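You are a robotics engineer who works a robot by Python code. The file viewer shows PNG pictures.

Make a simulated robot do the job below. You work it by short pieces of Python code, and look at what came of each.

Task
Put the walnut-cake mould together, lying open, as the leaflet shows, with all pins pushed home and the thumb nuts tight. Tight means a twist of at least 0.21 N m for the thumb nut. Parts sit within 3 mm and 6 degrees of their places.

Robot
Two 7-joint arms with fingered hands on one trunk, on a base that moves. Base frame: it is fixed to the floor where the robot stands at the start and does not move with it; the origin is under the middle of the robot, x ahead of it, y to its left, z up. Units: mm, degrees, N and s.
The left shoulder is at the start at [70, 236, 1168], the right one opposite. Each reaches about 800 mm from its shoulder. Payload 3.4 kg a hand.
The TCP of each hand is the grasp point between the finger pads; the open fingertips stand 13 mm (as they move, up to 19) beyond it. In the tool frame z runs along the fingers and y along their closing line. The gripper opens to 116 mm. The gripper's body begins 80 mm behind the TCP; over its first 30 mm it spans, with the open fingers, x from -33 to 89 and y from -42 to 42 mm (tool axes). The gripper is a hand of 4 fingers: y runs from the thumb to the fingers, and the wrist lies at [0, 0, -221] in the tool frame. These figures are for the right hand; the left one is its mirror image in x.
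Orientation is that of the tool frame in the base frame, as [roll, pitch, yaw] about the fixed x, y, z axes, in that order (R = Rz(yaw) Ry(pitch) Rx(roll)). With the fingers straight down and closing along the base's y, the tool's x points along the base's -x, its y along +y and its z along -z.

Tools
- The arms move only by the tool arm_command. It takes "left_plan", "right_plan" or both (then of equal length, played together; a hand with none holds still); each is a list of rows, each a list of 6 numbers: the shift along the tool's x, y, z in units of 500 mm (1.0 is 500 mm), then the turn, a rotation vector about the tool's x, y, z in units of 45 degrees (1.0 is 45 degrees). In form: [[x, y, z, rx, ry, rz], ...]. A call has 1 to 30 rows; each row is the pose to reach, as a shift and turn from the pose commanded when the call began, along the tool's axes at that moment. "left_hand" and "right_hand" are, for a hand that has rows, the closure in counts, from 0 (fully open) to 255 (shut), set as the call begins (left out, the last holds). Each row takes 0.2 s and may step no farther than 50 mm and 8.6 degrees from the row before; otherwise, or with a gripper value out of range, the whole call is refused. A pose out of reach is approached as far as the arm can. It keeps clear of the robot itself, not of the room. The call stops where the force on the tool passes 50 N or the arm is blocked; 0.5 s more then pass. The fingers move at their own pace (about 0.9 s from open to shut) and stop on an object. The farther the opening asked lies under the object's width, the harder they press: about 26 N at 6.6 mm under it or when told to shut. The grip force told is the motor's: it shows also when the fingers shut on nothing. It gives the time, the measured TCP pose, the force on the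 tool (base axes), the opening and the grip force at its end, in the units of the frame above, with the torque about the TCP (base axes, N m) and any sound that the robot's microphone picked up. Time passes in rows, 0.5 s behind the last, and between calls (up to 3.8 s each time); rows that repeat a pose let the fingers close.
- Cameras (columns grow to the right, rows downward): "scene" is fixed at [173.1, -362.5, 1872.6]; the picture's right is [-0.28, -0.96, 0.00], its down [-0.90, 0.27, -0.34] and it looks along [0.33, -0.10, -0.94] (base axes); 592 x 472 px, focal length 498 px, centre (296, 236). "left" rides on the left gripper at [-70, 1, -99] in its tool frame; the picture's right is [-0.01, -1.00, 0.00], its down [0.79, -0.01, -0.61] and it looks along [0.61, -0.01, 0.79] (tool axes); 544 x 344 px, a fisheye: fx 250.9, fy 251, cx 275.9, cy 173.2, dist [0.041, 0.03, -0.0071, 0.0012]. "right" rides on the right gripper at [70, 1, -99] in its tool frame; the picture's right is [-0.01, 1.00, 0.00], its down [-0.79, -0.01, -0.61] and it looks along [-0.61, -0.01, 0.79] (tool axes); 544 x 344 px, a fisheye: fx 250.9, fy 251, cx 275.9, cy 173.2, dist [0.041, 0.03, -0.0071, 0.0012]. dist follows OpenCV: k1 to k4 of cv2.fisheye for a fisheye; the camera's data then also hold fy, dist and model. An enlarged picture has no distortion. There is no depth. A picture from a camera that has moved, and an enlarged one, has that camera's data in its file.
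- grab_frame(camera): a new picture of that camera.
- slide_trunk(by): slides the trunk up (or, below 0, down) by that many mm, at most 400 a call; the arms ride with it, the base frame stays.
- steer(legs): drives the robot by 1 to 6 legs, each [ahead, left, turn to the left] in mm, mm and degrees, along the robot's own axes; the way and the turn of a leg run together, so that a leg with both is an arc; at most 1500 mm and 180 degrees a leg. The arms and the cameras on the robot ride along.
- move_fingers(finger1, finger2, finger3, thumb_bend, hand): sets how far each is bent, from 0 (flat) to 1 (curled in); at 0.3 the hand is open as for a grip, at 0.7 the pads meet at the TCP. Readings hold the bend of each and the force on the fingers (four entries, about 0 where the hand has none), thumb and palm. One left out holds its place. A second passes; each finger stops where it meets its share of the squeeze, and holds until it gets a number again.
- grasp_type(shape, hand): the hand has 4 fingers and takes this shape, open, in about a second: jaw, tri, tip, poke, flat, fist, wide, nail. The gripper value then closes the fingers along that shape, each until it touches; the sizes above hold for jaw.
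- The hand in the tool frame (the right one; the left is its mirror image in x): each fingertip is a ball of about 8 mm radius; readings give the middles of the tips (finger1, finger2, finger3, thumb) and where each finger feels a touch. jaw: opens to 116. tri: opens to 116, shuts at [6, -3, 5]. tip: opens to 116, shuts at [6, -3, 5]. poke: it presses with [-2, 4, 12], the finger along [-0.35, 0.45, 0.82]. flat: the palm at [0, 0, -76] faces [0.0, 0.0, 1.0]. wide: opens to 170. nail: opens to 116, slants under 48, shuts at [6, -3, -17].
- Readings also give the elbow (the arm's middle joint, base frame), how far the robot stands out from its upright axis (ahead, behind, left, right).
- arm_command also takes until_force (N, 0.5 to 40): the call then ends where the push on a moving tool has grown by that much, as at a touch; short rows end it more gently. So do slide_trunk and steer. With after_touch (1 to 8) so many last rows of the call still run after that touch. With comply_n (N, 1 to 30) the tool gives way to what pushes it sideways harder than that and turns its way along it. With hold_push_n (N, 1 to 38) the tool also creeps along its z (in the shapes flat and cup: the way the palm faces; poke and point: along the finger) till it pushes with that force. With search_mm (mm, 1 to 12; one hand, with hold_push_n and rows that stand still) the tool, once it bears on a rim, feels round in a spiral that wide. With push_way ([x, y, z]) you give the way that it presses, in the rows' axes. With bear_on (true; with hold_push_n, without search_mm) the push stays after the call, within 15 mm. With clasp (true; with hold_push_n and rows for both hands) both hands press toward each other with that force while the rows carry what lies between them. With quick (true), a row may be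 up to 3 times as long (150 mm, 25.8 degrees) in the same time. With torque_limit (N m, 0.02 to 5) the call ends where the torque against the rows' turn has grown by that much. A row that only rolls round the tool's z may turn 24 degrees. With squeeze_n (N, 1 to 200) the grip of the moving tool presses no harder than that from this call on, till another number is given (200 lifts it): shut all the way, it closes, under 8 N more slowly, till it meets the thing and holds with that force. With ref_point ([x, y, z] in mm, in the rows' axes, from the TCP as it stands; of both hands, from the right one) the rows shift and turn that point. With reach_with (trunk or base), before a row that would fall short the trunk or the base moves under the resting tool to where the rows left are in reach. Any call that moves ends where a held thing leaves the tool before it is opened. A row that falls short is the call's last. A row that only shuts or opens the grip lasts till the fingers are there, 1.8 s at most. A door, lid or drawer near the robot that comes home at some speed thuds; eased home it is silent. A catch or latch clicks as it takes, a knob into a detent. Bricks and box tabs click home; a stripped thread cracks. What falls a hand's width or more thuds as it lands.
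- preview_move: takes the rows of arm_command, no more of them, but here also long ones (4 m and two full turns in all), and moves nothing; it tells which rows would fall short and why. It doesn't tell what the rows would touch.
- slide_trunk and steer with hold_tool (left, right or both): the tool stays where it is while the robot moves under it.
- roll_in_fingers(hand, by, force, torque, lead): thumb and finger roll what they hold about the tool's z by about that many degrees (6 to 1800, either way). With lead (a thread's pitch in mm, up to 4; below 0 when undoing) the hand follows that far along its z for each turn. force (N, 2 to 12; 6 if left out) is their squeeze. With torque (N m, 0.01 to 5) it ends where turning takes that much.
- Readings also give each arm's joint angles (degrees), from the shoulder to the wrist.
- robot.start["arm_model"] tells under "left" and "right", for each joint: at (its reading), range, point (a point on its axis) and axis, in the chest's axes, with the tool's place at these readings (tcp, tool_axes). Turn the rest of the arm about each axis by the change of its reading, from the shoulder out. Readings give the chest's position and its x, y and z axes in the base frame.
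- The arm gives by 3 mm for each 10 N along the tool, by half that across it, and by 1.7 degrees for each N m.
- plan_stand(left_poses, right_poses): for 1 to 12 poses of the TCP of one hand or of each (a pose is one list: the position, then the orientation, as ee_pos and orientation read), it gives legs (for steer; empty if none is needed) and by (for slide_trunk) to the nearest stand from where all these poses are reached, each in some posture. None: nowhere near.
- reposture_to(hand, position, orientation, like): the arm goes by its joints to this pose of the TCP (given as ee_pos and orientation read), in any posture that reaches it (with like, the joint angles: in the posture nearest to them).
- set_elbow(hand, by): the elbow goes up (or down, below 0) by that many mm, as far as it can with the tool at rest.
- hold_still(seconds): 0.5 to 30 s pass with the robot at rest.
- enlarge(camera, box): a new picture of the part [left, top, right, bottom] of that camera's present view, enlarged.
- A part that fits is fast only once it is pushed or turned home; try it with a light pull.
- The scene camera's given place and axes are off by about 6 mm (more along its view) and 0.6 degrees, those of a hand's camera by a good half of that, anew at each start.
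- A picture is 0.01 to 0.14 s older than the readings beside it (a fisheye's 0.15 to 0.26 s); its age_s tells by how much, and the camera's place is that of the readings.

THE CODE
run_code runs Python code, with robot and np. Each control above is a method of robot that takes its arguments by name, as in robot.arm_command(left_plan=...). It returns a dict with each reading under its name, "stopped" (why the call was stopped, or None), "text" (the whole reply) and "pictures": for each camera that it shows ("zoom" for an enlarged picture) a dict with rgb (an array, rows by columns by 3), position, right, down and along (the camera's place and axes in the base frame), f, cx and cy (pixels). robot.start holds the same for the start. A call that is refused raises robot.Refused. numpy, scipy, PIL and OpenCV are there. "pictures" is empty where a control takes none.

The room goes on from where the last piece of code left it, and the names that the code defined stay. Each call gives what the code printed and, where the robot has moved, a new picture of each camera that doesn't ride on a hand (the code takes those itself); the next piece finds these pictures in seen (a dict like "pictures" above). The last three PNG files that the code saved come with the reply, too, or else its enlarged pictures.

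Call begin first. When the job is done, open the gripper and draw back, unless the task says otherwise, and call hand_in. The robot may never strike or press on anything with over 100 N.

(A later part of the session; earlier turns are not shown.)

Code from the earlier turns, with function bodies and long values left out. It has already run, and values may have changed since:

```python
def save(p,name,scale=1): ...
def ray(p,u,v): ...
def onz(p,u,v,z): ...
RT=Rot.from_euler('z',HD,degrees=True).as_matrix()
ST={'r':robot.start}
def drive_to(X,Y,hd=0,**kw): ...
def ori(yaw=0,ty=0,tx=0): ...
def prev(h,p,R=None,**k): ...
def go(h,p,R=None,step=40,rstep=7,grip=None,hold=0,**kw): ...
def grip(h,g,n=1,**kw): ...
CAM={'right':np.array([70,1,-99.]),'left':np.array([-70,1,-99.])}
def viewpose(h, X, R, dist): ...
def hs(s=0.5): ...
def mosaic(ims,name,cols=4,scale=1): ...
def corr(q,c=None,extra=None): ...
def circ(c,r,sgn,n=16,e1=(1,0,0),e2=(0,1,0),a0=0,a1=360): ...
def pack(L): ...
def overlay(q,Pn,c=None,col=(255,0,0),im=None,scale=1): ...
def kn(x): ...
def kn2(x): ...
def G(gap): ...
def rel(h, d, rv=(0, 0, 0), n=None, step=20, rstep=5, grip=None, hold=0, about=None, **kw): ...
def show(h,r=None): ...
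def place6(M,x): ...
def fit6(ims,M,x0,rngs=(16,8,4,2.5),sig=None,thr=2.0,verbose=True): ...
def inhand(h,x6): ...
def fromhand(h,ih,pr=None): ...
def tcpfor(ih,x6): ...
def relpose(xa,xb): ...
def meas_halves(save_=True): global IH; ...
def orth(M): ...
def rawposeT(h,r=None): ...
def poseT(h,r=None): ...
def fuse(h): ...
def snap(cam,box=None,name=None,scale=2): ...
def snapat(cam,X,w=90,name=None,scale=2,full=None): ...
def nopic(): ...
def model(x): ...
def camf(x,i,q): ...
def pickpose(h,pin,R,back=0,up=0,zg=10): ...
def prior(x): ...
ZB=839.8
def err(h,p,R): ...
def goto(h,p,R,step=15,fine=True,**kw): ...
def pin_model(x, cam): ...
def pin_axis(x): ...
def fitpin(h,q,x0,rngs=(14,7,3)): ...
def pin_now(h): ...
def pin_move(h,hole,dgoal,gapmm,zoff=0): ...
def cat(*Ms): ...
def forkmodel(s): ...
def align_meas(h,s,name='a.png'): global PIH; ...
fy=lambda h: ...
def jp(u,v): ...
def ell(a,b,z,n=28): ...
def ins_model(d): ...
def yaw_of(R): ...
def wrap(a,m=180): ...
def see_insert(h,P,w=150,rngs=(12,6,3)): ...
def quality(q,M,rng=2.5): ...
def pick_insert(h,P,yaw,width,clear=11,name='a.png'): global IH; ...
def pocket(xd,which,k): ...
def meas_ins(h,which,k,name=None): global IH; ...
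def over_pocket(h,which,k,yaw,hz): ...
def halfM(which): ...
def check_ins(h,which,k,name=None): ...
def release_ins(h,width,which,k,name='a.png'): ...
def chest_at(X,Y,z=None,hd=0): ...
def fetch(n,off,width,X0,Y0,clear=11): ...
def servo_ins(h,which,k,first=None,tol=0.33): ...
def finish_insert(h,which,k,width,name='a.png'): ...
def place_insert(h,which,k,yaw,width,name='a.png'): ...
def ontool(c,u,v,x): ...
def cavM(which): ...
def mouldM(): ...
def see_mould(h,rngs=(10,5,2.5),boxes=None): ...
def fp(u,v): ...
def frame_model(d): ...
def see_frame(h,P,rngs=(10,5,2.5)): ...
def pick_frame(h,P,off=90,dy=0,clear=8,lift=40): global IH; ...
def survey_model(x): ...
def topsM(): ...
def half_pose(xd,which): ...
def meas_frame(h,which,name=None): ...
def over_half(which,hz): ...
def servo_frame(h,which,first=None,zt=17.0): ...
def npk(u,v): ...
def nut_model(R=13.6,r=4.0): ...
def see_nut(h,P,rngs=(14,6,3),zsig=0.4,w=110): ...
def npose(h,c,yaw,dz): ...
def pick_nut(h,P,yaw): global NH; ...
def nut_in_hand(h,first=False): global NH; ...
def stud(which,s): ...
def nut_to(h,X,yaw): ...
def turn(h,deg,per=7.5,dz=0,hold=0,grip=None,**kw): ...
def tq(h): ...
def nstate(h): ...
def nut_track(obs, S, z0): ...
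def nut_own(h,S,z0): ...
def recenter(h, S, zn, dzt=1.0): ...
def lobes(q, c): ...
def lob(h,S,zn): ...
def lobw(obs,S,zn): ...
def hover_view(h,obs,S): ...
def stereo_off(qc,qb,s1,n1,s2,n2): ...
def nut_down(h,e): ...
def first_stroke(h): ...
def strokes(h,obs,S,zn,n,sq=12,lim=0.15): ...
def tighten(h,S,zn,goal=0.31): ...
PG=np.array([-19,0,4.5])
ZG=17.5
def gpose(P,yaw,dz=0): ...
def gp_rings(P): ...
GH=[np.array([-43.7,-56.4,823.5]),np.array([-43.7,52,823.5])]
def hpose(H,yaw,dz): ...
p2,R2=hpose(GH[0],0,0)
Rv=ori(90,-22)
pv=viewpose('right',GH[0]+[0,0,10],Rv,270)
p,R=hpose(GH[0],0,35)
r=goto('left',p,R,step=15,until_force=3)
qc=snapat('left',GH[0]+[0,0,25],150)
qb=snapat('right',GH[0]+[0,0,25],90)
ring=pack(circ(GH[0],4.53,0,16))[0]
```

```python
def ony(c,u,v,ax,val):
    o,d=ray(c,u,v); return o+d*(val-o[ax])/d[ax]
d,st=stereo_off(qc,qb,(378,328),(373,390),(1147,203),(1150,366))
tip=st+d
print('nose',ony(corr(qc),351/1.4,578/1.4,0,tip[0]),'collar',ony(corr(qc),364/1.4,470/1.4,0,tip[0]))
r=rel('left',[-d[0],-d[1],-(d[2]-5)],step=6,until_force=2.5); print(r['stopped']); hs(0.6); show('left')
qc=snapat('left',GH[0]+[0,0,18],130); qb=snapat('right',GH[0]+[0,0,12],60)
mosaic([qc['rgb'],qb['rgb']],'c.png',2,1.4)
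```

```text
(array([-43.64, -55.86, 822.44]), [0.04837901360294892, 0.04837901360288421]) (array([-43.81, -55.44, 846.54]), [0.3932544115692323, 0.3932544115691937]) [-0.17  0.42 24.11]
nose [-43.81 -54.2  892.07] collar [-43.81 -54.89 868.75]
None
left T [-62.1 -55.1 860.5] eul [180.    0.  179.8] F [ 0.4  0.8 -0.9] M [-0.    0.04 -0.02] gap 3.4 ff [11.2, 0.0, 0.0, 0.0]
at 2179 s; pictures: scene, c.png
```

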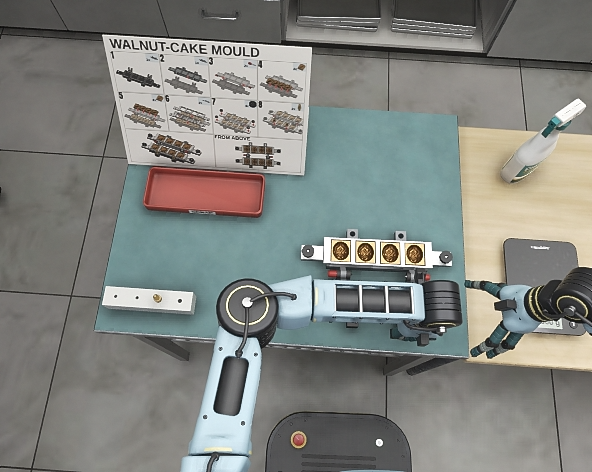

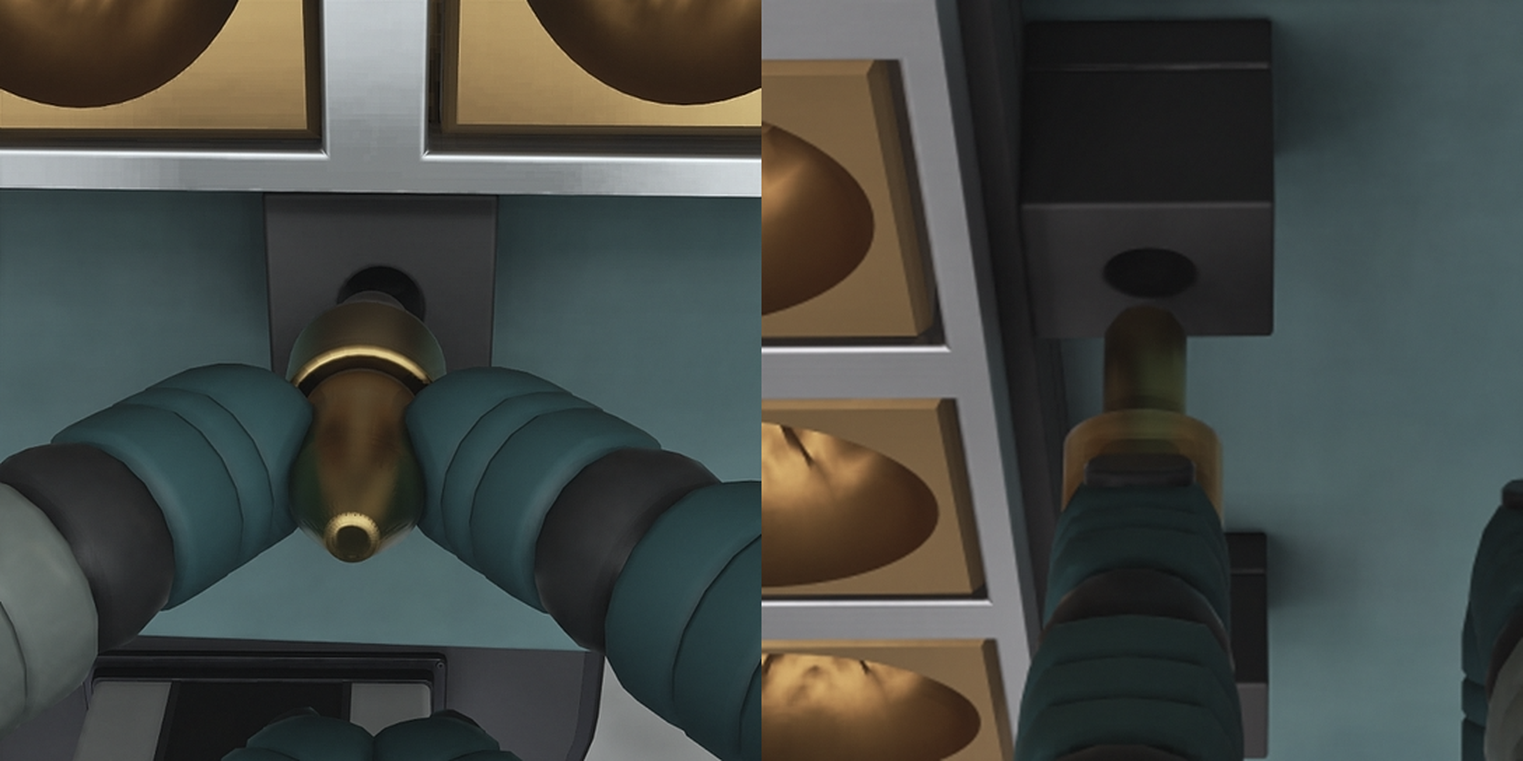

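```python
tipP=np.array([-43.4,-55.2,826.5])
r=rel('left',[-0.3,-0.8,-0.5],[1.3,0,0],n=3,about=tipP); hs(0.6); show('left')
qc=snapat('left',GH[0]+[0,0,18],130); qb=snapat('right',GH[0]+[0,0,12],60)
mosaic([qc['rgb'],qb['rgb']],'c.png',2,1.4)
```

```text
left T [-62.2 -57.  860.8] eul [ 178.9   -0.1 -179.7] F [-0.3 -0.4 -0.8] M [-0.01 -0.01  0.01] gap 3.4 ff [11.2, 0.1, 0.1, 0.0]
at 2180 s; pictures: scene, c.png
```

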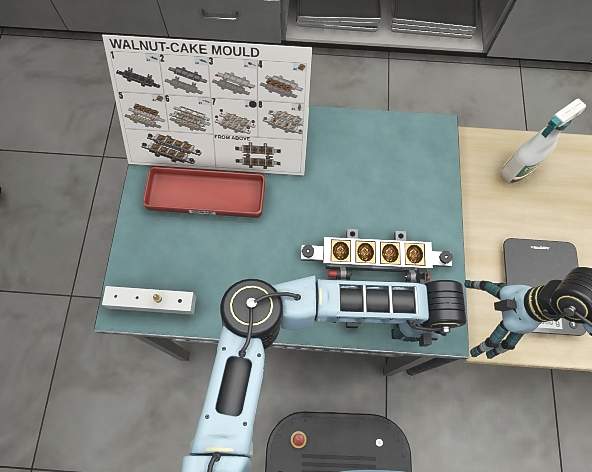

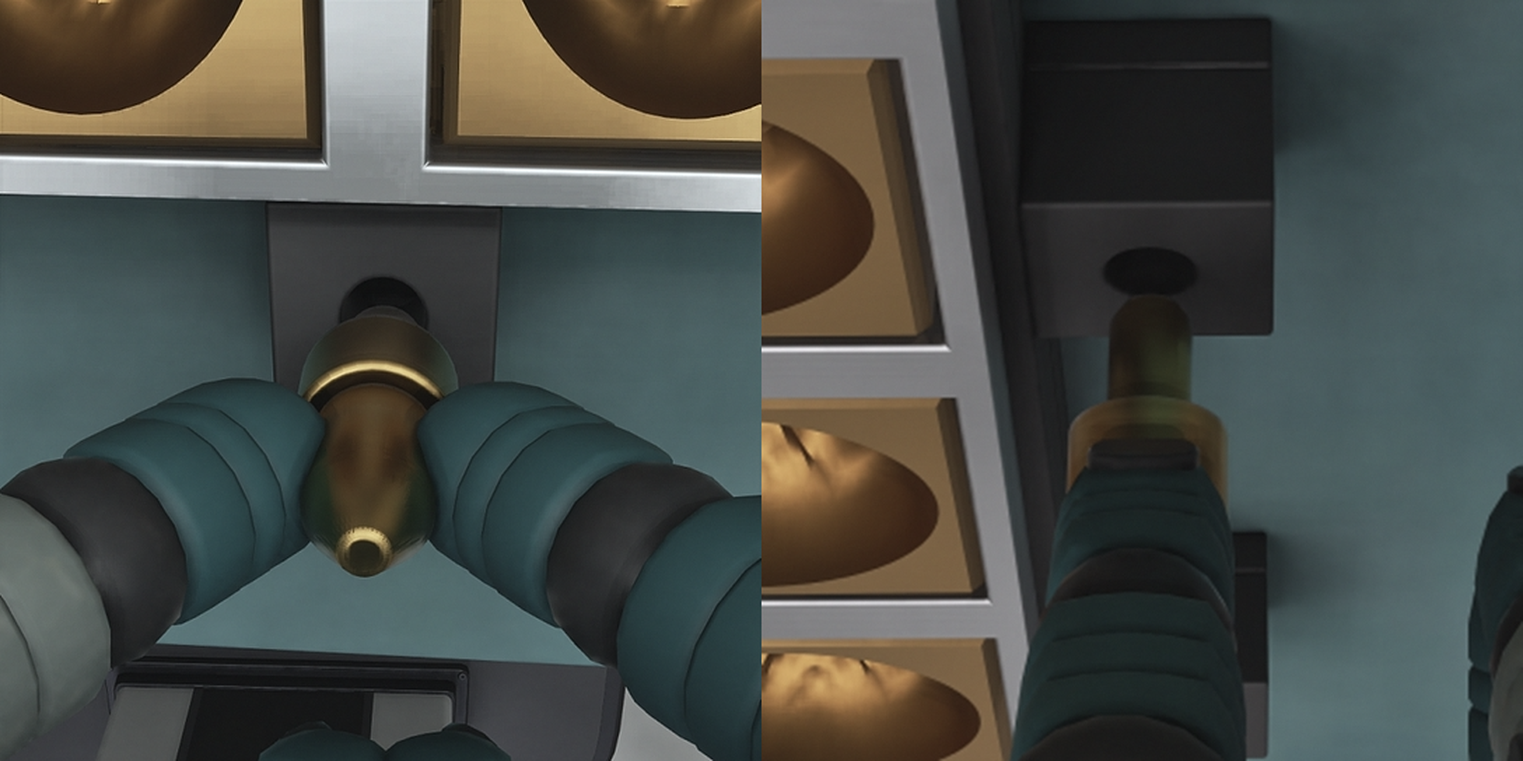

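```python
r=rel('left',[0,0,-10],step=1.5,until_force=2.5); print(r['stopped']); hs(0.8); show('left'); print(ST['r']['left_mean force'])
qc=snapat('left',GH[0]+[0,0,18],130); qb=snapat('right',GH[0]+[0,0,12],60)
mosaic([qc['rgb'],qb['rgb']],'c.png',2,1.4)
```

```text
TXT: stopped in row 7 (left hand): the force on the tool changed by as much as was asked; the commanded pose now lies on the row's line, as far along as the tool got
stopped in row 7 (left hand): the force on the tool changed by as much as was asked; the commanded pose now lies on the row's line, as far along as the tool got
left T [-63.5 -56.  853.4] eul [ 178.9   -0.1 -179.7] F [-0.2 -0.3 -0.7] M [0.   0.03 0.  ] gap 3.4 ff [11.5, 0.0, 0.0, 0.1]
[0.23, -0.19, -0.8]
at 2183 s; pictures: scene, c.png
```

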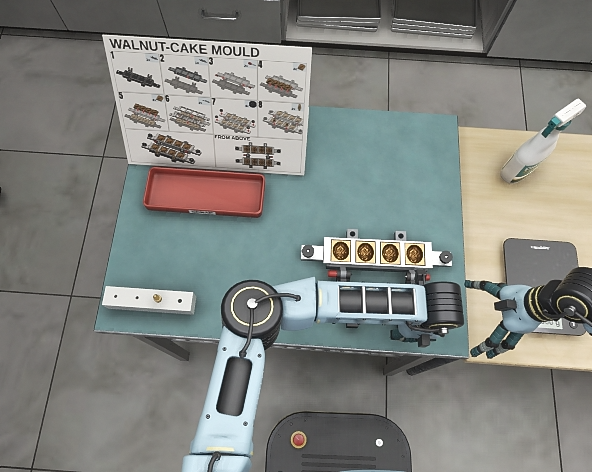

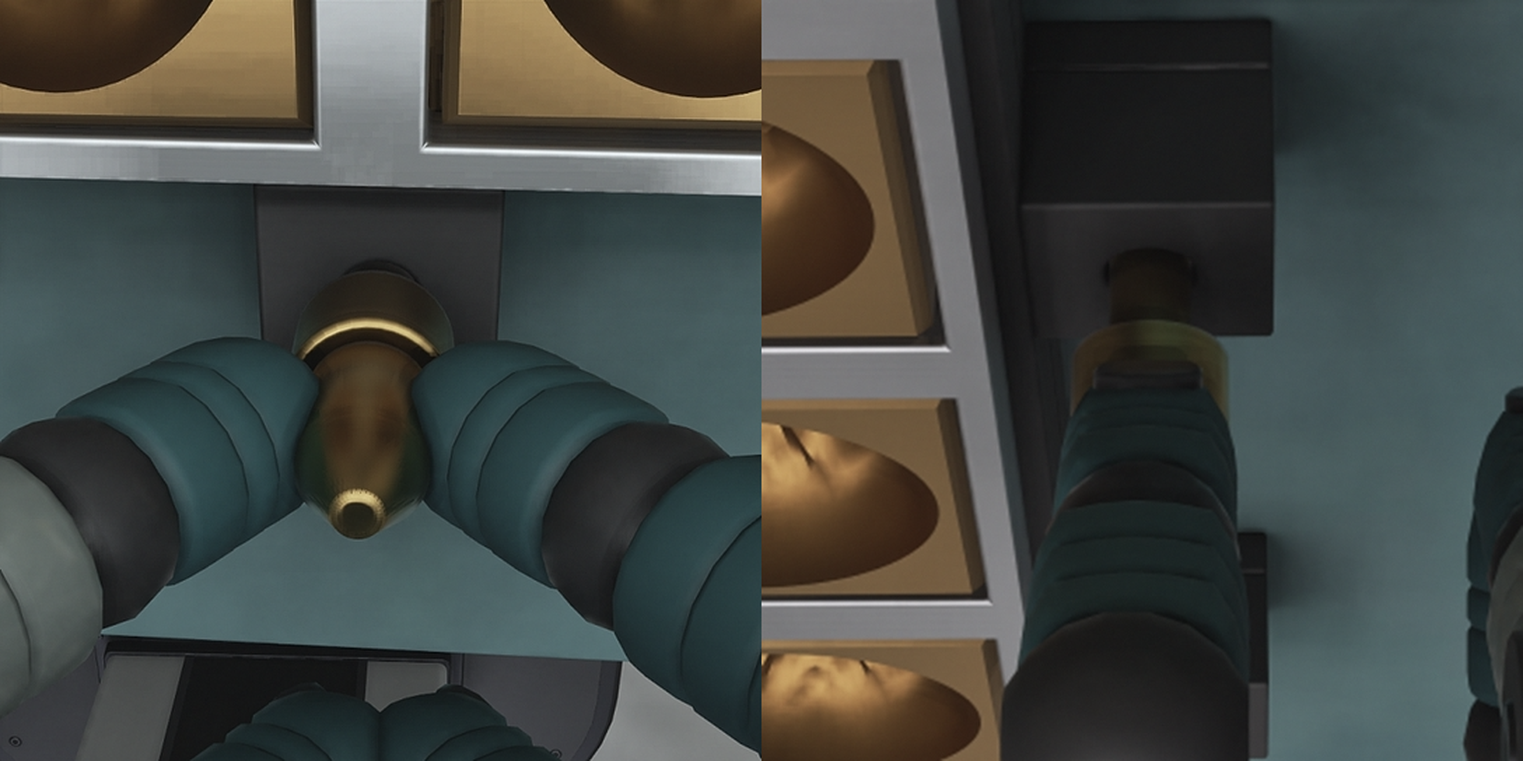

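```python
for i in range(7):
    r=rel('left',[0,0,-1.5],n=1,hold=3); 
    mf=np.array(r['left_mean force'])@RT
    print(i,poseT('left')[0].round(1),mf.round(2),r['left_finger forces'][0],r['stopped'],[l for l in r['text'].split('\n') if 'sound' in l or 'click' in l])
    if mf[2]>5 or np.hypot(*mf[:2])>3: break
hs(0.5)
qc=snapat('left',GH[0]+[0,0,18],130); qb=snapat('right',GH[0]+[0,0,12],60)
mosaic([qc['rgb'],qb['rgb']],'c.png',2,1.4)
```

```text
0 [-61.6 -55.9 852.7] [-0.22 -0.12  2.81] 12.1 None []
1 [-61.9 -56.4 850.1] [0.56 0.08 2.5 ] 12.3 None []
2 [-62.7 -56.8 849.6] [-0.04 -0.11  2.6 ] 12.2 None []
3 [-62.7 -56.5 848.1] [0.05 0.11 4.12] 12.7 None []
4 [-62.4 -57.1 848.2] [0.22 0.36 5.45] 13.1 None []
at 2188 s; pictures: scene, c.png
```

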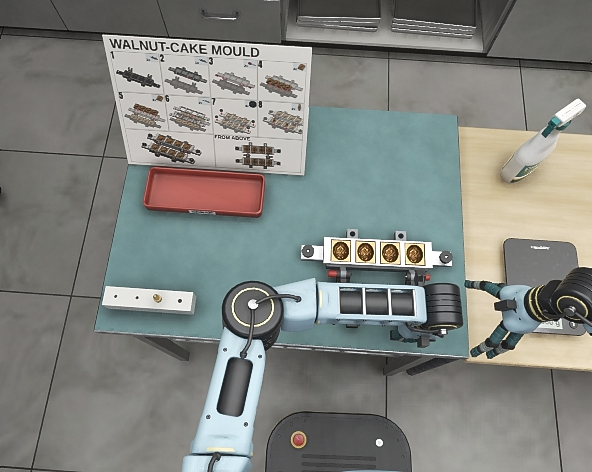

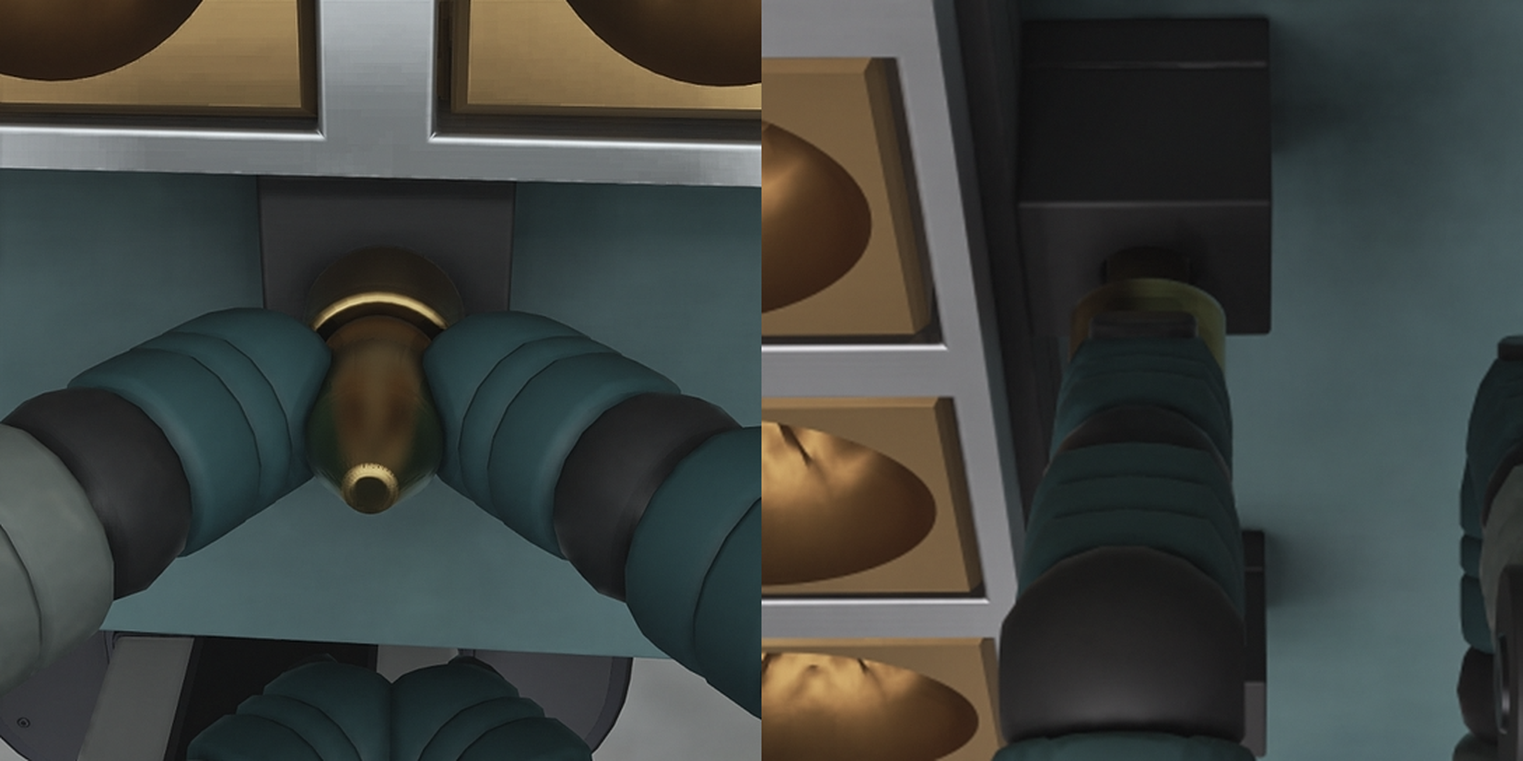

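```python
def stepdown(n,dz,fmax):
    for i in range(n):
        r=rel('left',[0,0,-dz],n=1,hold=3); 
        mf=np.array(r['left_mean force'])@RT
        print(i,poseT('left')[0].round(1),mf.round(2),r['left_finger forces'][0],r['stopped'],[l for l in r['text'].split('\n') if 'sound' in l or 'click' in l or 'heard' in l])
        if mf[2]>fmax or np.hypot(*mf[:2])>3: break
stepdown(6,1.3,10)
hs(0.5)
qc=snapat('left',GH[0]+[0,0,18],130); qb=snapat('right',GH[0]+[0,0,12],60)
mosaic([qc['rgb'],qb['rgb']],'c.png',2,1.4)
```

```text
0 [-63.2 -58.1 846.8] [-0.21  0.08  7.16] 13.9 None []
1 [-62.6 -57.  847.1] [-0.27  0.16  8.26] 14.1 None []
2 [-61.8 -57.5 845.5] [-0.03  0.61 10.01] 14.6 None []
at 2191 s; pictures: scene, c.png
```

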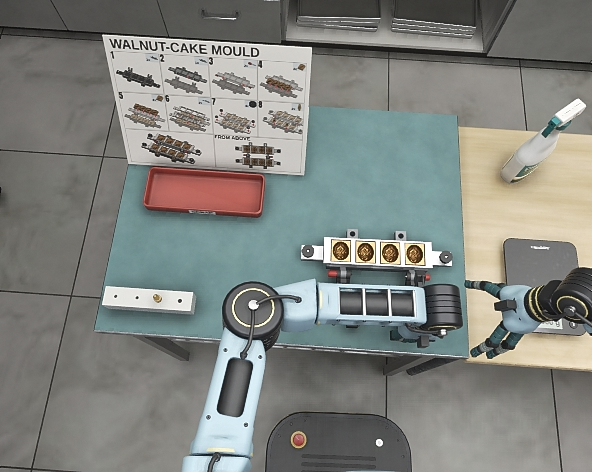

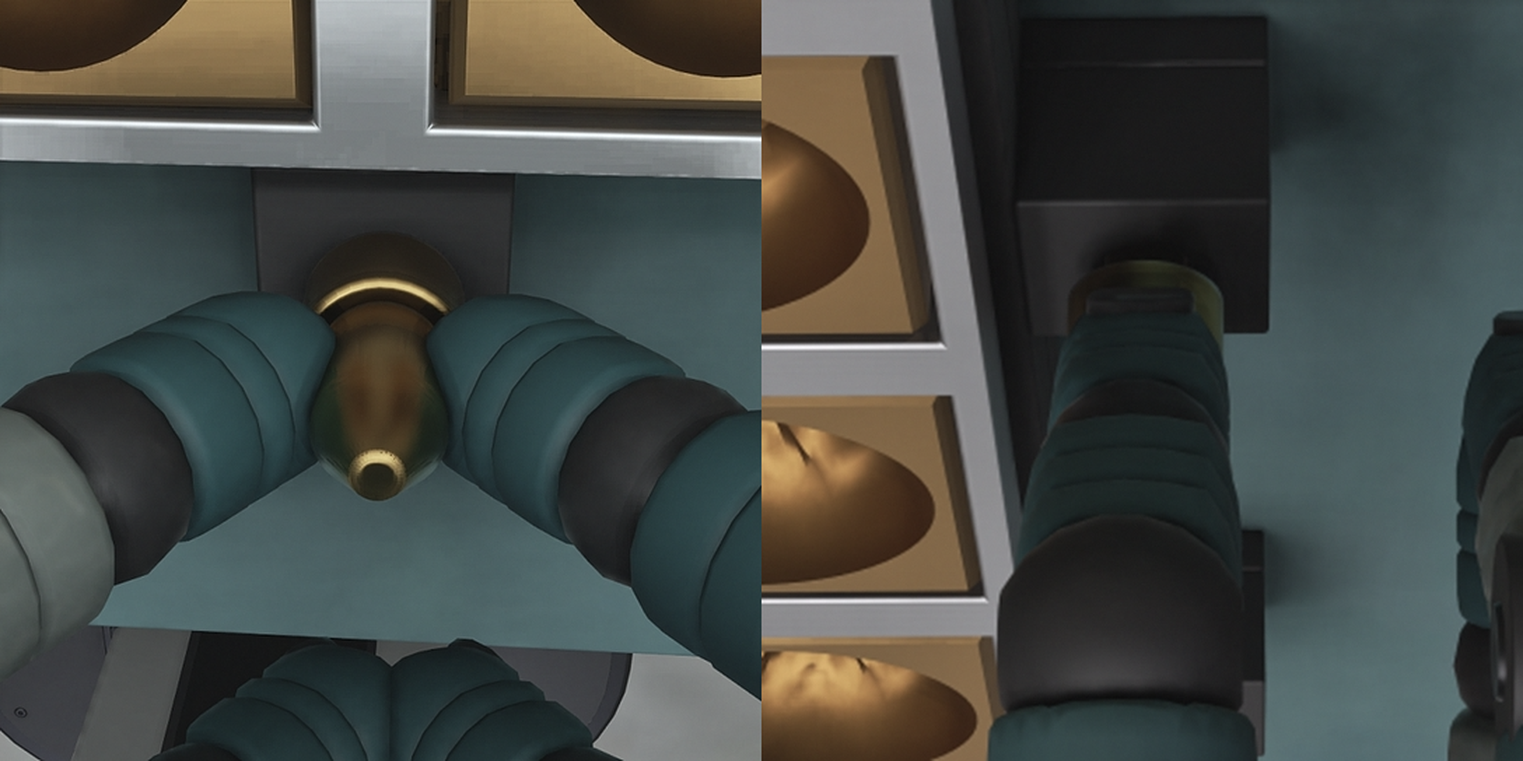

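```python
r=grip('left',255,2,squeeze_n=18); show('left')
stepdown(7,1.2,19)
hs(0.5)
qc=snapat('left',GH[0]+[0,0,18],130); qb=snapat('right',GH[0]+[0,0,12],60)
mosaic([qc['rgb'],qb['rgb']],'c.png',2,1.4); print(ST['r']['left_fingertips'])
```

```text
left T [-61.8 -57.5 845.4] eul [ 178.9    0.3 -179.9] F [-0.   1.   9.1] M [-0.02 -0.17 -0.01] gap 4.7 ff [19.4, 0.0, 0.1, 0.1]
0 [-62.3 -57.8 843.1] [0.3  0.3  9.14] 19.3 None []
TXT: heard: snap
1 [-62.6 -55.6 841.7] [-0.17  0.52  7.4 ] 19.4 None ['heard: snap']
2 [-62.5 -55.4 841.2] [-0.22 -0.16  7.59] 19.2 None []
3 [-62.6 -58.  841.1] [-0.35  0.47 10.09] 20.8 None []
4 [-62.6 -58.  840.8] [-0.3   1.16 12.95] 22.2 None []
5 [-62.4 -56.6 840.6] [-0.67  1.56 15.31] 22.1 None []
6 [-62.7 -56.4 840.3] [-0.68  0.36 18.15] 21.9 None []
[[-18.4, 11.4, 3.0], [18.2, 4.9, 4.5], [18.6, -5.9, 2.5], [-19.2, -9.1, 3.3]]
at 2199 s; pictures: scene, c.png
```

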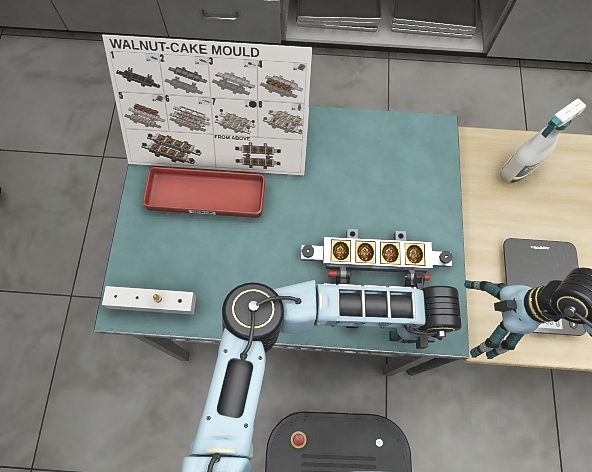

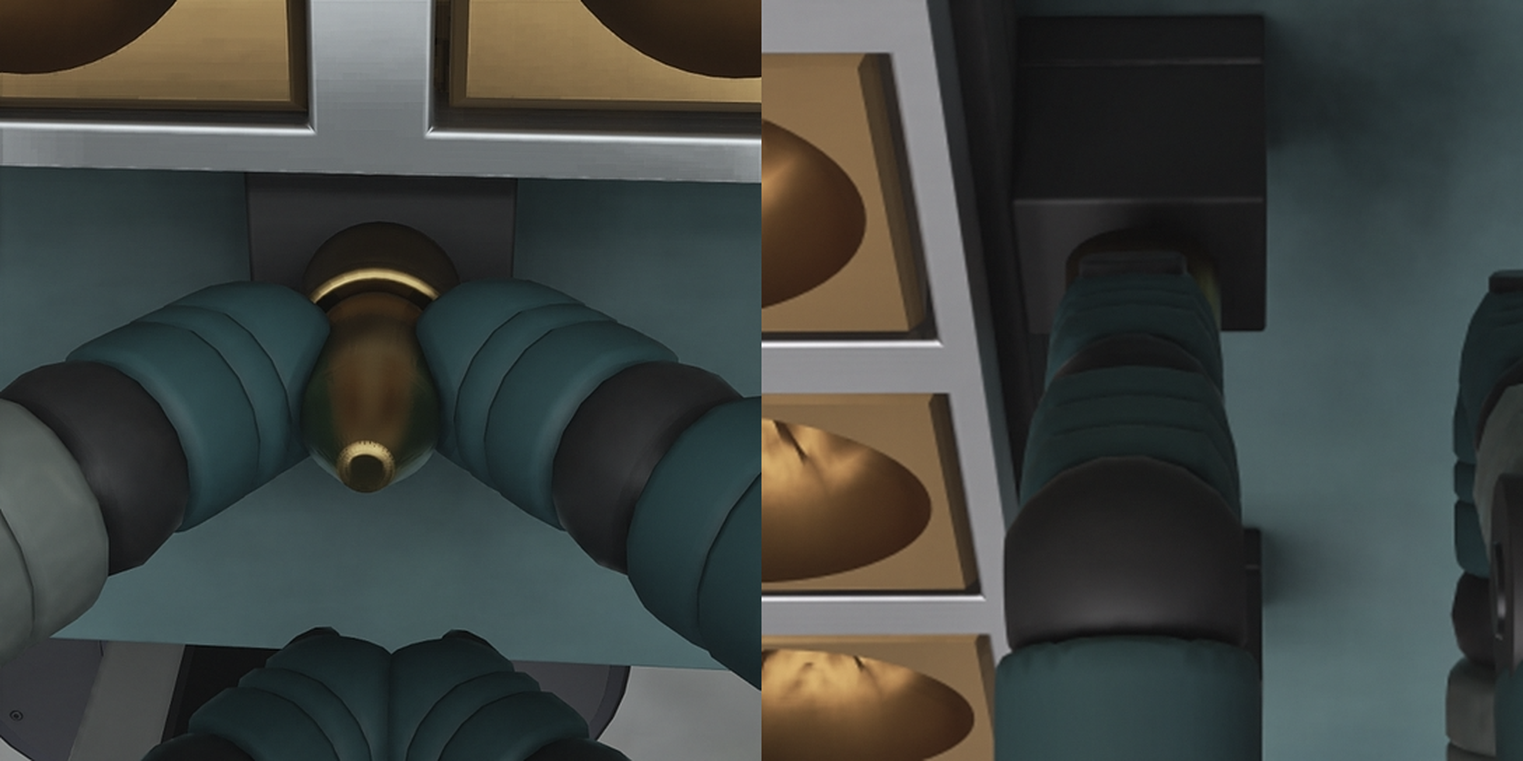

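```python
for dz in (2.5,2,1.2,1.0,1.0,1.0,1.0):
    r=rel('left',[0,0,dz],n=1,hold=3); mf=np.array(r['left_mean force'])@RT; print(poseT('left')[0].round(1),mf.round(2),r['left_finger forces'][0])
    if mf[2]<-2.5: break
hs(0.5); qb1=snapat('right',GH[0]+[0,0,12],60)
r=rel('left',[0,0,-1.5],n=1,hold=2); print((np.array(r['left_mean force'])@RT).round(2))
r=grip('left',G(26),2); hs(0.5); show('left')
r=rel('left',[0,0,45],step=8,until_force=4); print(r['stopped']); hs(0.5); show('left')
qc=snapat('left',GH[0]+[0,0,18],110); qb=snapat('right',GH[0]+[0,0,12],60)
mosaic([qb1['rgb'],qb['rgb'],qc['rgb']],'c.png',3,1.0)
```

```text
[-62.5 -56.5 840.8] [-2.28  1.03 12.19] 20.6
[-63.9 -55.9 842.1] [-1.19 -0.09  9.29] 19.2
[-64.  -55.9 842.3] [-0.71  0.62  6.38] 18.7
[-64.2 -55.8 842.6] [-0.11  0.44  4.06] 18.1
[-62.  -55.6 841.4] [-1.47  0.31  1.99] 17.7
[-62.1 -55.6 841.4] [-0.82  0.1   2.57] 17.5
[-62.  -55.5 841.8] [ 0.33  0.05 -0.68] 17.0
[ 0.48 -0.1   0.59]
left T [-62.  -55.4 841.1] eul [ 179.     0.  -179.9] F [ 0.8  0.2 -0.3] M [ 0.03 -0.04 -0.02] gap 28.6 ff [0.1, 0.1, 0.0, 0.0]
None
left T [-63.6 -56.7 887.5] eul [ 179.     0.  -179.9] F [-0.7  0.5  0.7] M [-0.02  0.02  0.04] gap 28.6 ff [0.0, 0.0, 0.1, 0.0]
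at 2212 s; pictures: scene, c.png
```

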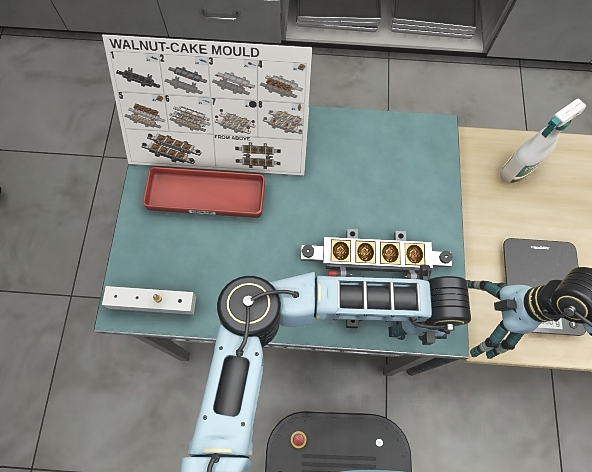

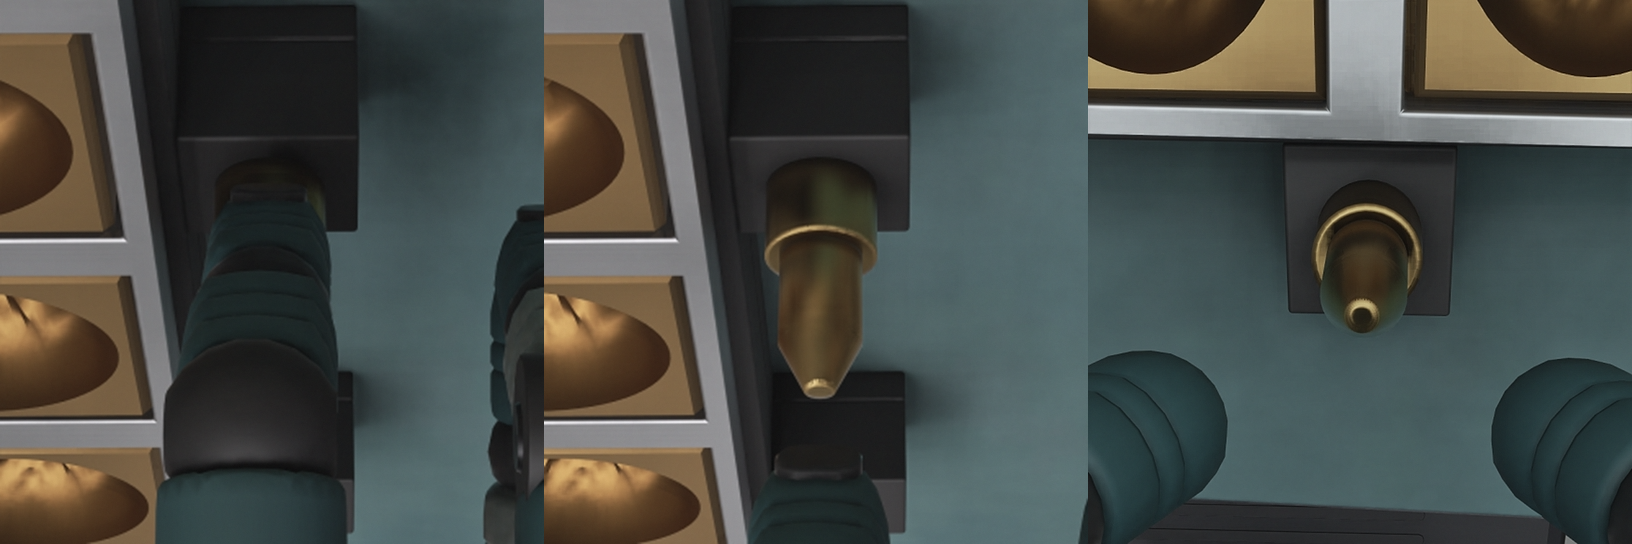

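```python
r=rel('left',[0,0,65],step=20); hs(0.5)
P=np.array([-17.2,461.0,871.5])
for dz in (90,0):
    p,R=gpose(P,90,dz); print(prev('left',p,R))
p,R=gpose(P,90,90)
if 'every row' in prev('left',p,R):
    r=go('left',p,R,step=35,rstep=6,grip=G(22),squeeze_n=200); hs(0.5); print(r['stopped'])
    p,R=gpose(P,90,32); r=goto('left',p,R,step=15,until_force=3); print(r['stopped']); show('left')
    qa=snapat('left',[P[0],P[1],858],110)
    save({'rgb':overlay(qa,gp_rings(P),scale=2)},'c.png',1)
```

```text
every row is in reach
left fingertips at the last pose, as now bent (base frame): [[459.0, -151.0, 949.0], [447.0, -187.0, 949.0], [487.0, -201.0, 949.0], [500.0, -166.0, 949.0]]
every row is in reach
left fingertips at the last pose, as now bent (base frame): [[459.0, -151.0, 859.0], [447.0, -187.0, 859.0], [487.0, -200.0, 859.0], [500.0, -166.0, 859.0]]
None
None
left T [-16.8 440.4 893.3] eul [180.    0.3 -89.9] F [ 0.6 -0.1  0.5] M [0.03 0.01 0.  ] gap 21.8 ff [0.0, 0.1, 0.0, 0.0]
at 2221 s; pictures: scene, c.png
```

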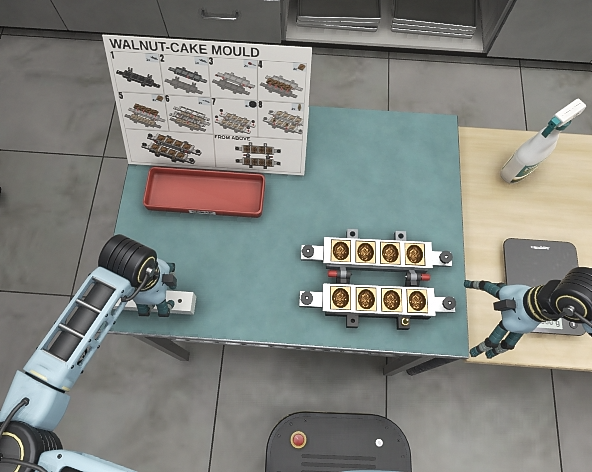

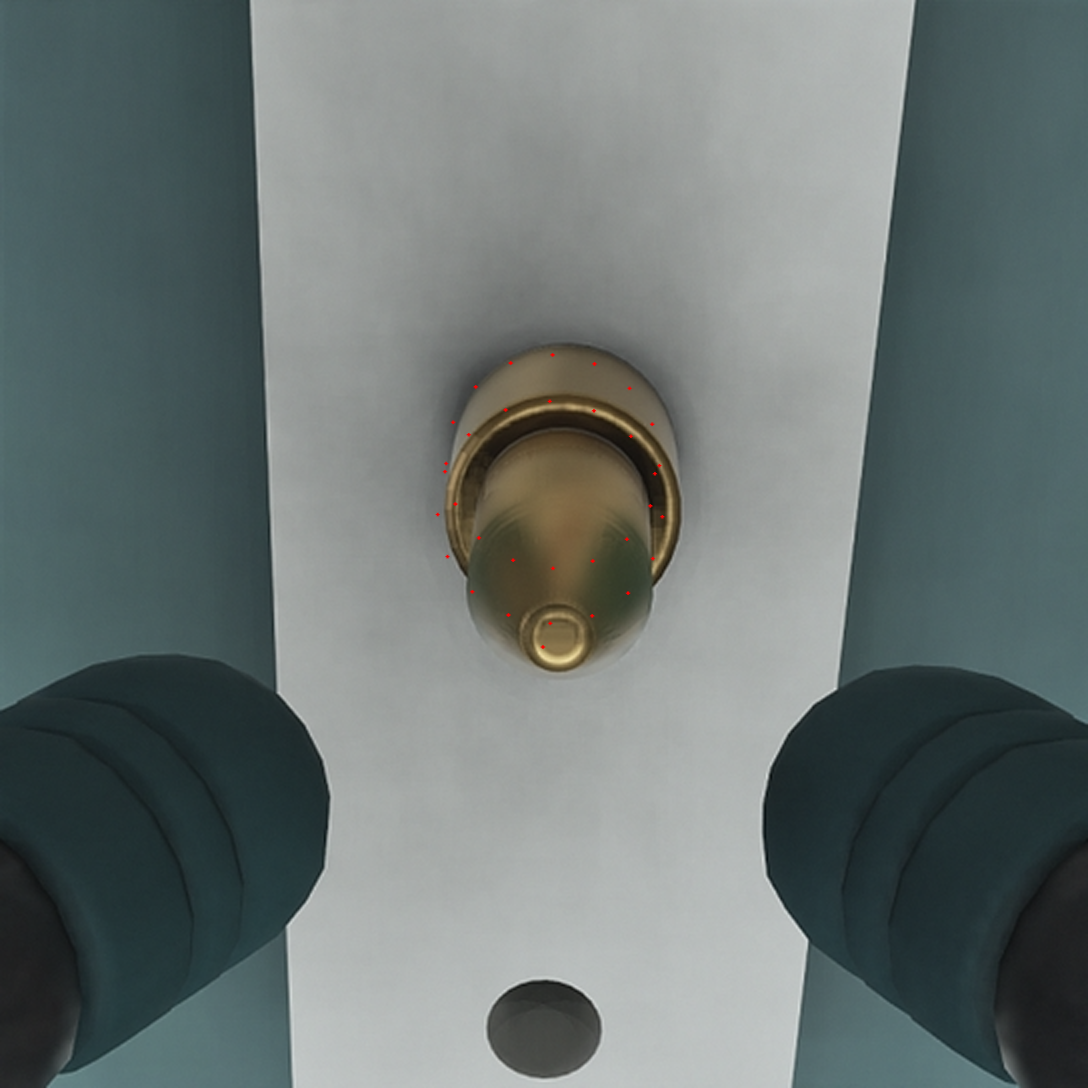

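```python
ca=corr(qa); A=onz(ca,557/2,637/2,871.5); B=onz(ca,563/2,507/2,ZB+10); print(A,B,qa['tcp'][0])
Pm=(A+B)/2; tgt=np.array([Pm[0]+0.6,Pm[1]-19,ZB+ZG+4.5]); d=tgt-qa['tcp'][0]; print(d)
r=rel('left',[d[0],d[1],-12],step=6,until_force=3); print(r['stopped'])
r=rel('left',[0,0,d[2]+12],step=5,until_force=3); print(r['stopped']); hs(0.6); fuse('left'); show('left')
qb=snapat('left',[Pm[0],Pm[1],858],130)
save({'rgb':overlay(qb,gp_rings(Pm),scale=2)},'c.png',1)
```

```text
[-16.39 461.66 871.5 ] [-16.36 461.59 849.8 ] [-16.82 440.41 893.32]
[  1.04   2.21 -31.52]
None
None
left T [-15.7 443.5 864. ] eul [-180.     0.3  -90. ] F [0.7 0.4 0.4] M [0.04 0.03 0.01] gap 21.8 ff [0.1, 0.0, 0.1, 0.1]
at 2224 s; pictures: scene, c.png
```

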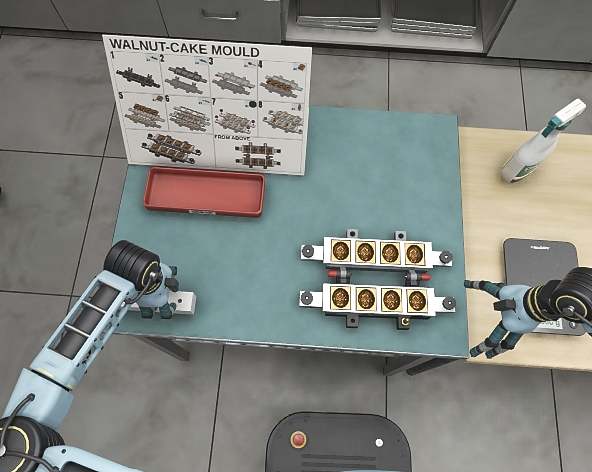

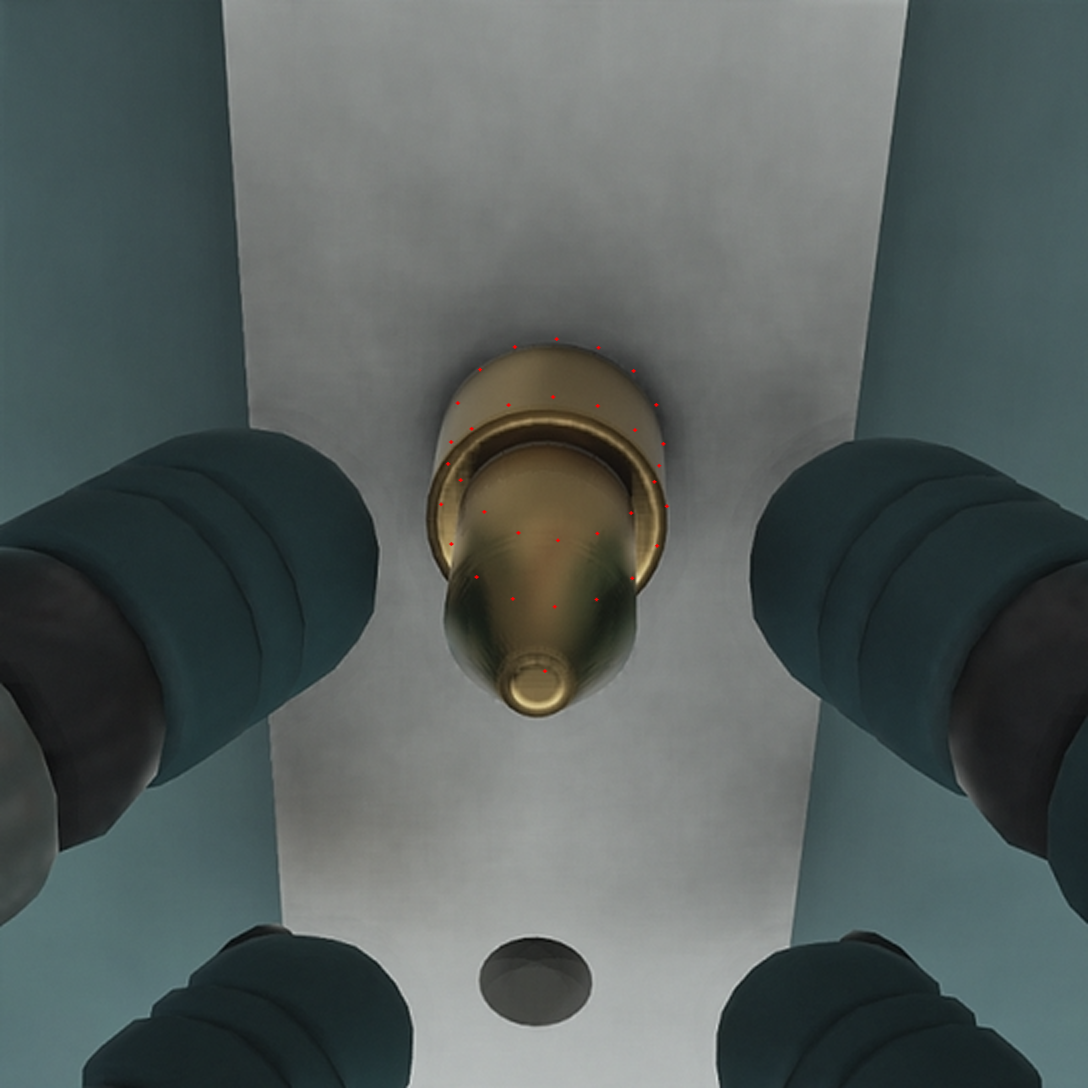

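```python
r=grip('left',255,1,squeeze_n=12); hs(0.8); fuse('left'); show('left')
qb=snapat('left',[Pm[0],Pm[1],858],130)
save({'rgb':overlay(qb,gp_rings(Pm),scale=2)},'c.png',1); print(ST['r']['left_fingertips'],ST['r']['left_mean force'])
```

```text
left T [-15.7 443.6 864. ] eul [-180.     0.3  -90. ] F [-0.3 -1.1  0.9] M [-0.03  0.02 -0.02] gap 3.9 ff [5.2, 0.1, 0.0, 0.0]
[[-18.7, 11.8, 4.0], [18.4, 5.0, 3.9], [19.1, -7.4, 3.8], [-18.7, -10.8, 4.0]] [0.13, 0.23, 0.13]
at 2226 s; pictures: scene, c.png
```

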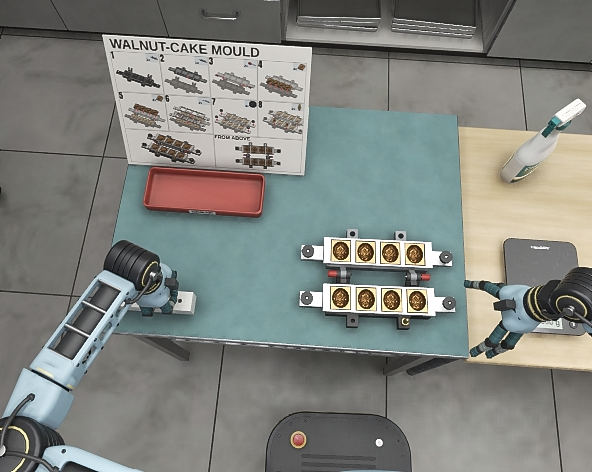

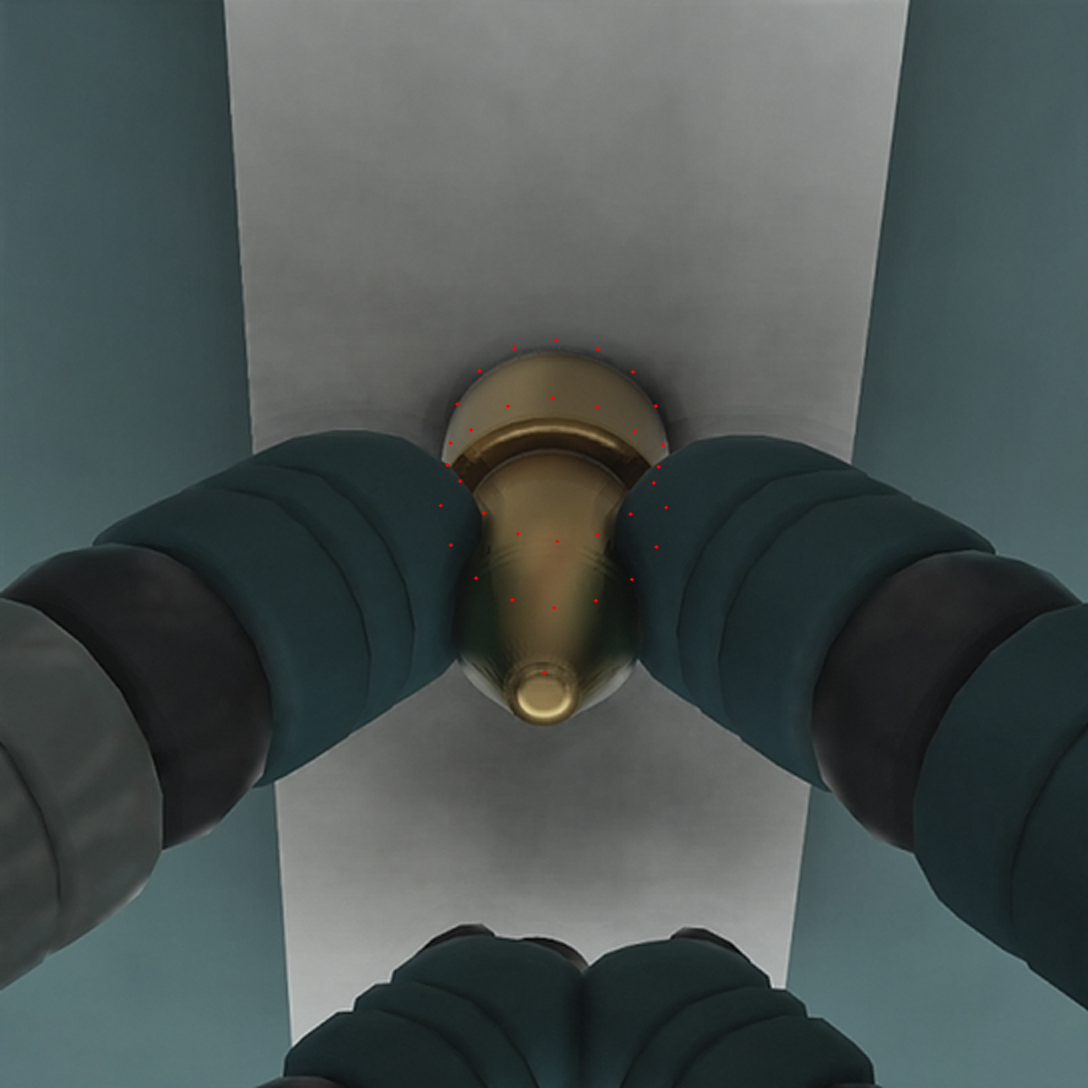

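```python
hs(1.0); show('left')
r=rel('left',[0,0,7],step=2.5,until_force=4); print(r['stopped']); hs(0.8); show('left')
qb1=snapat('left',poseT('left')[0]+poseT('left')[1]@PG,130); hs(1.5); show('left')
qb2=snapat('left',poseT('left')[0]+poseT('left')[1]@PG,130)
mosaic([qb1['rgb'],qb2['rgb']],'c.png',2,1.4); print(ST['r']['left_fingertips'], ST['r']['left_mean force'])
```

```text
left T [-15.5 443.6 863.6] eul [-179.9    0.3  -90. ] F [-1.1  0.6 -0.3] M [0.01 0.01 0.02] gap 3.9 ff [7.3, 0.0, 0.0, 0.0]
None
left T [-16.3 443.1 871. ] eul [-179.9    0.3  -90. ] F [ 0.2 -0.3 -0.8] M [0.   0.   0.01] gap 3.9 ff [10.1, 0.0, 0.0, 0.0]
left T [-16.3 443.1 871. ] eul [-179.9    0.3  -90. ] F [-0.4 -0.   0.1] M [-0.03 -0.01  0.01] gap 3.9 ff [10.1, 0.0, 0.1, 0.0]
[[-18.7, 11.8, 4.0], [18.9, 3.5, 3.5], [19.1, -7.4, 3.8], [-18.7, -10.8, 4.0]] [-0.3, -0.02, -0.24]
at 2231 s; pictures: scene, c.png
```

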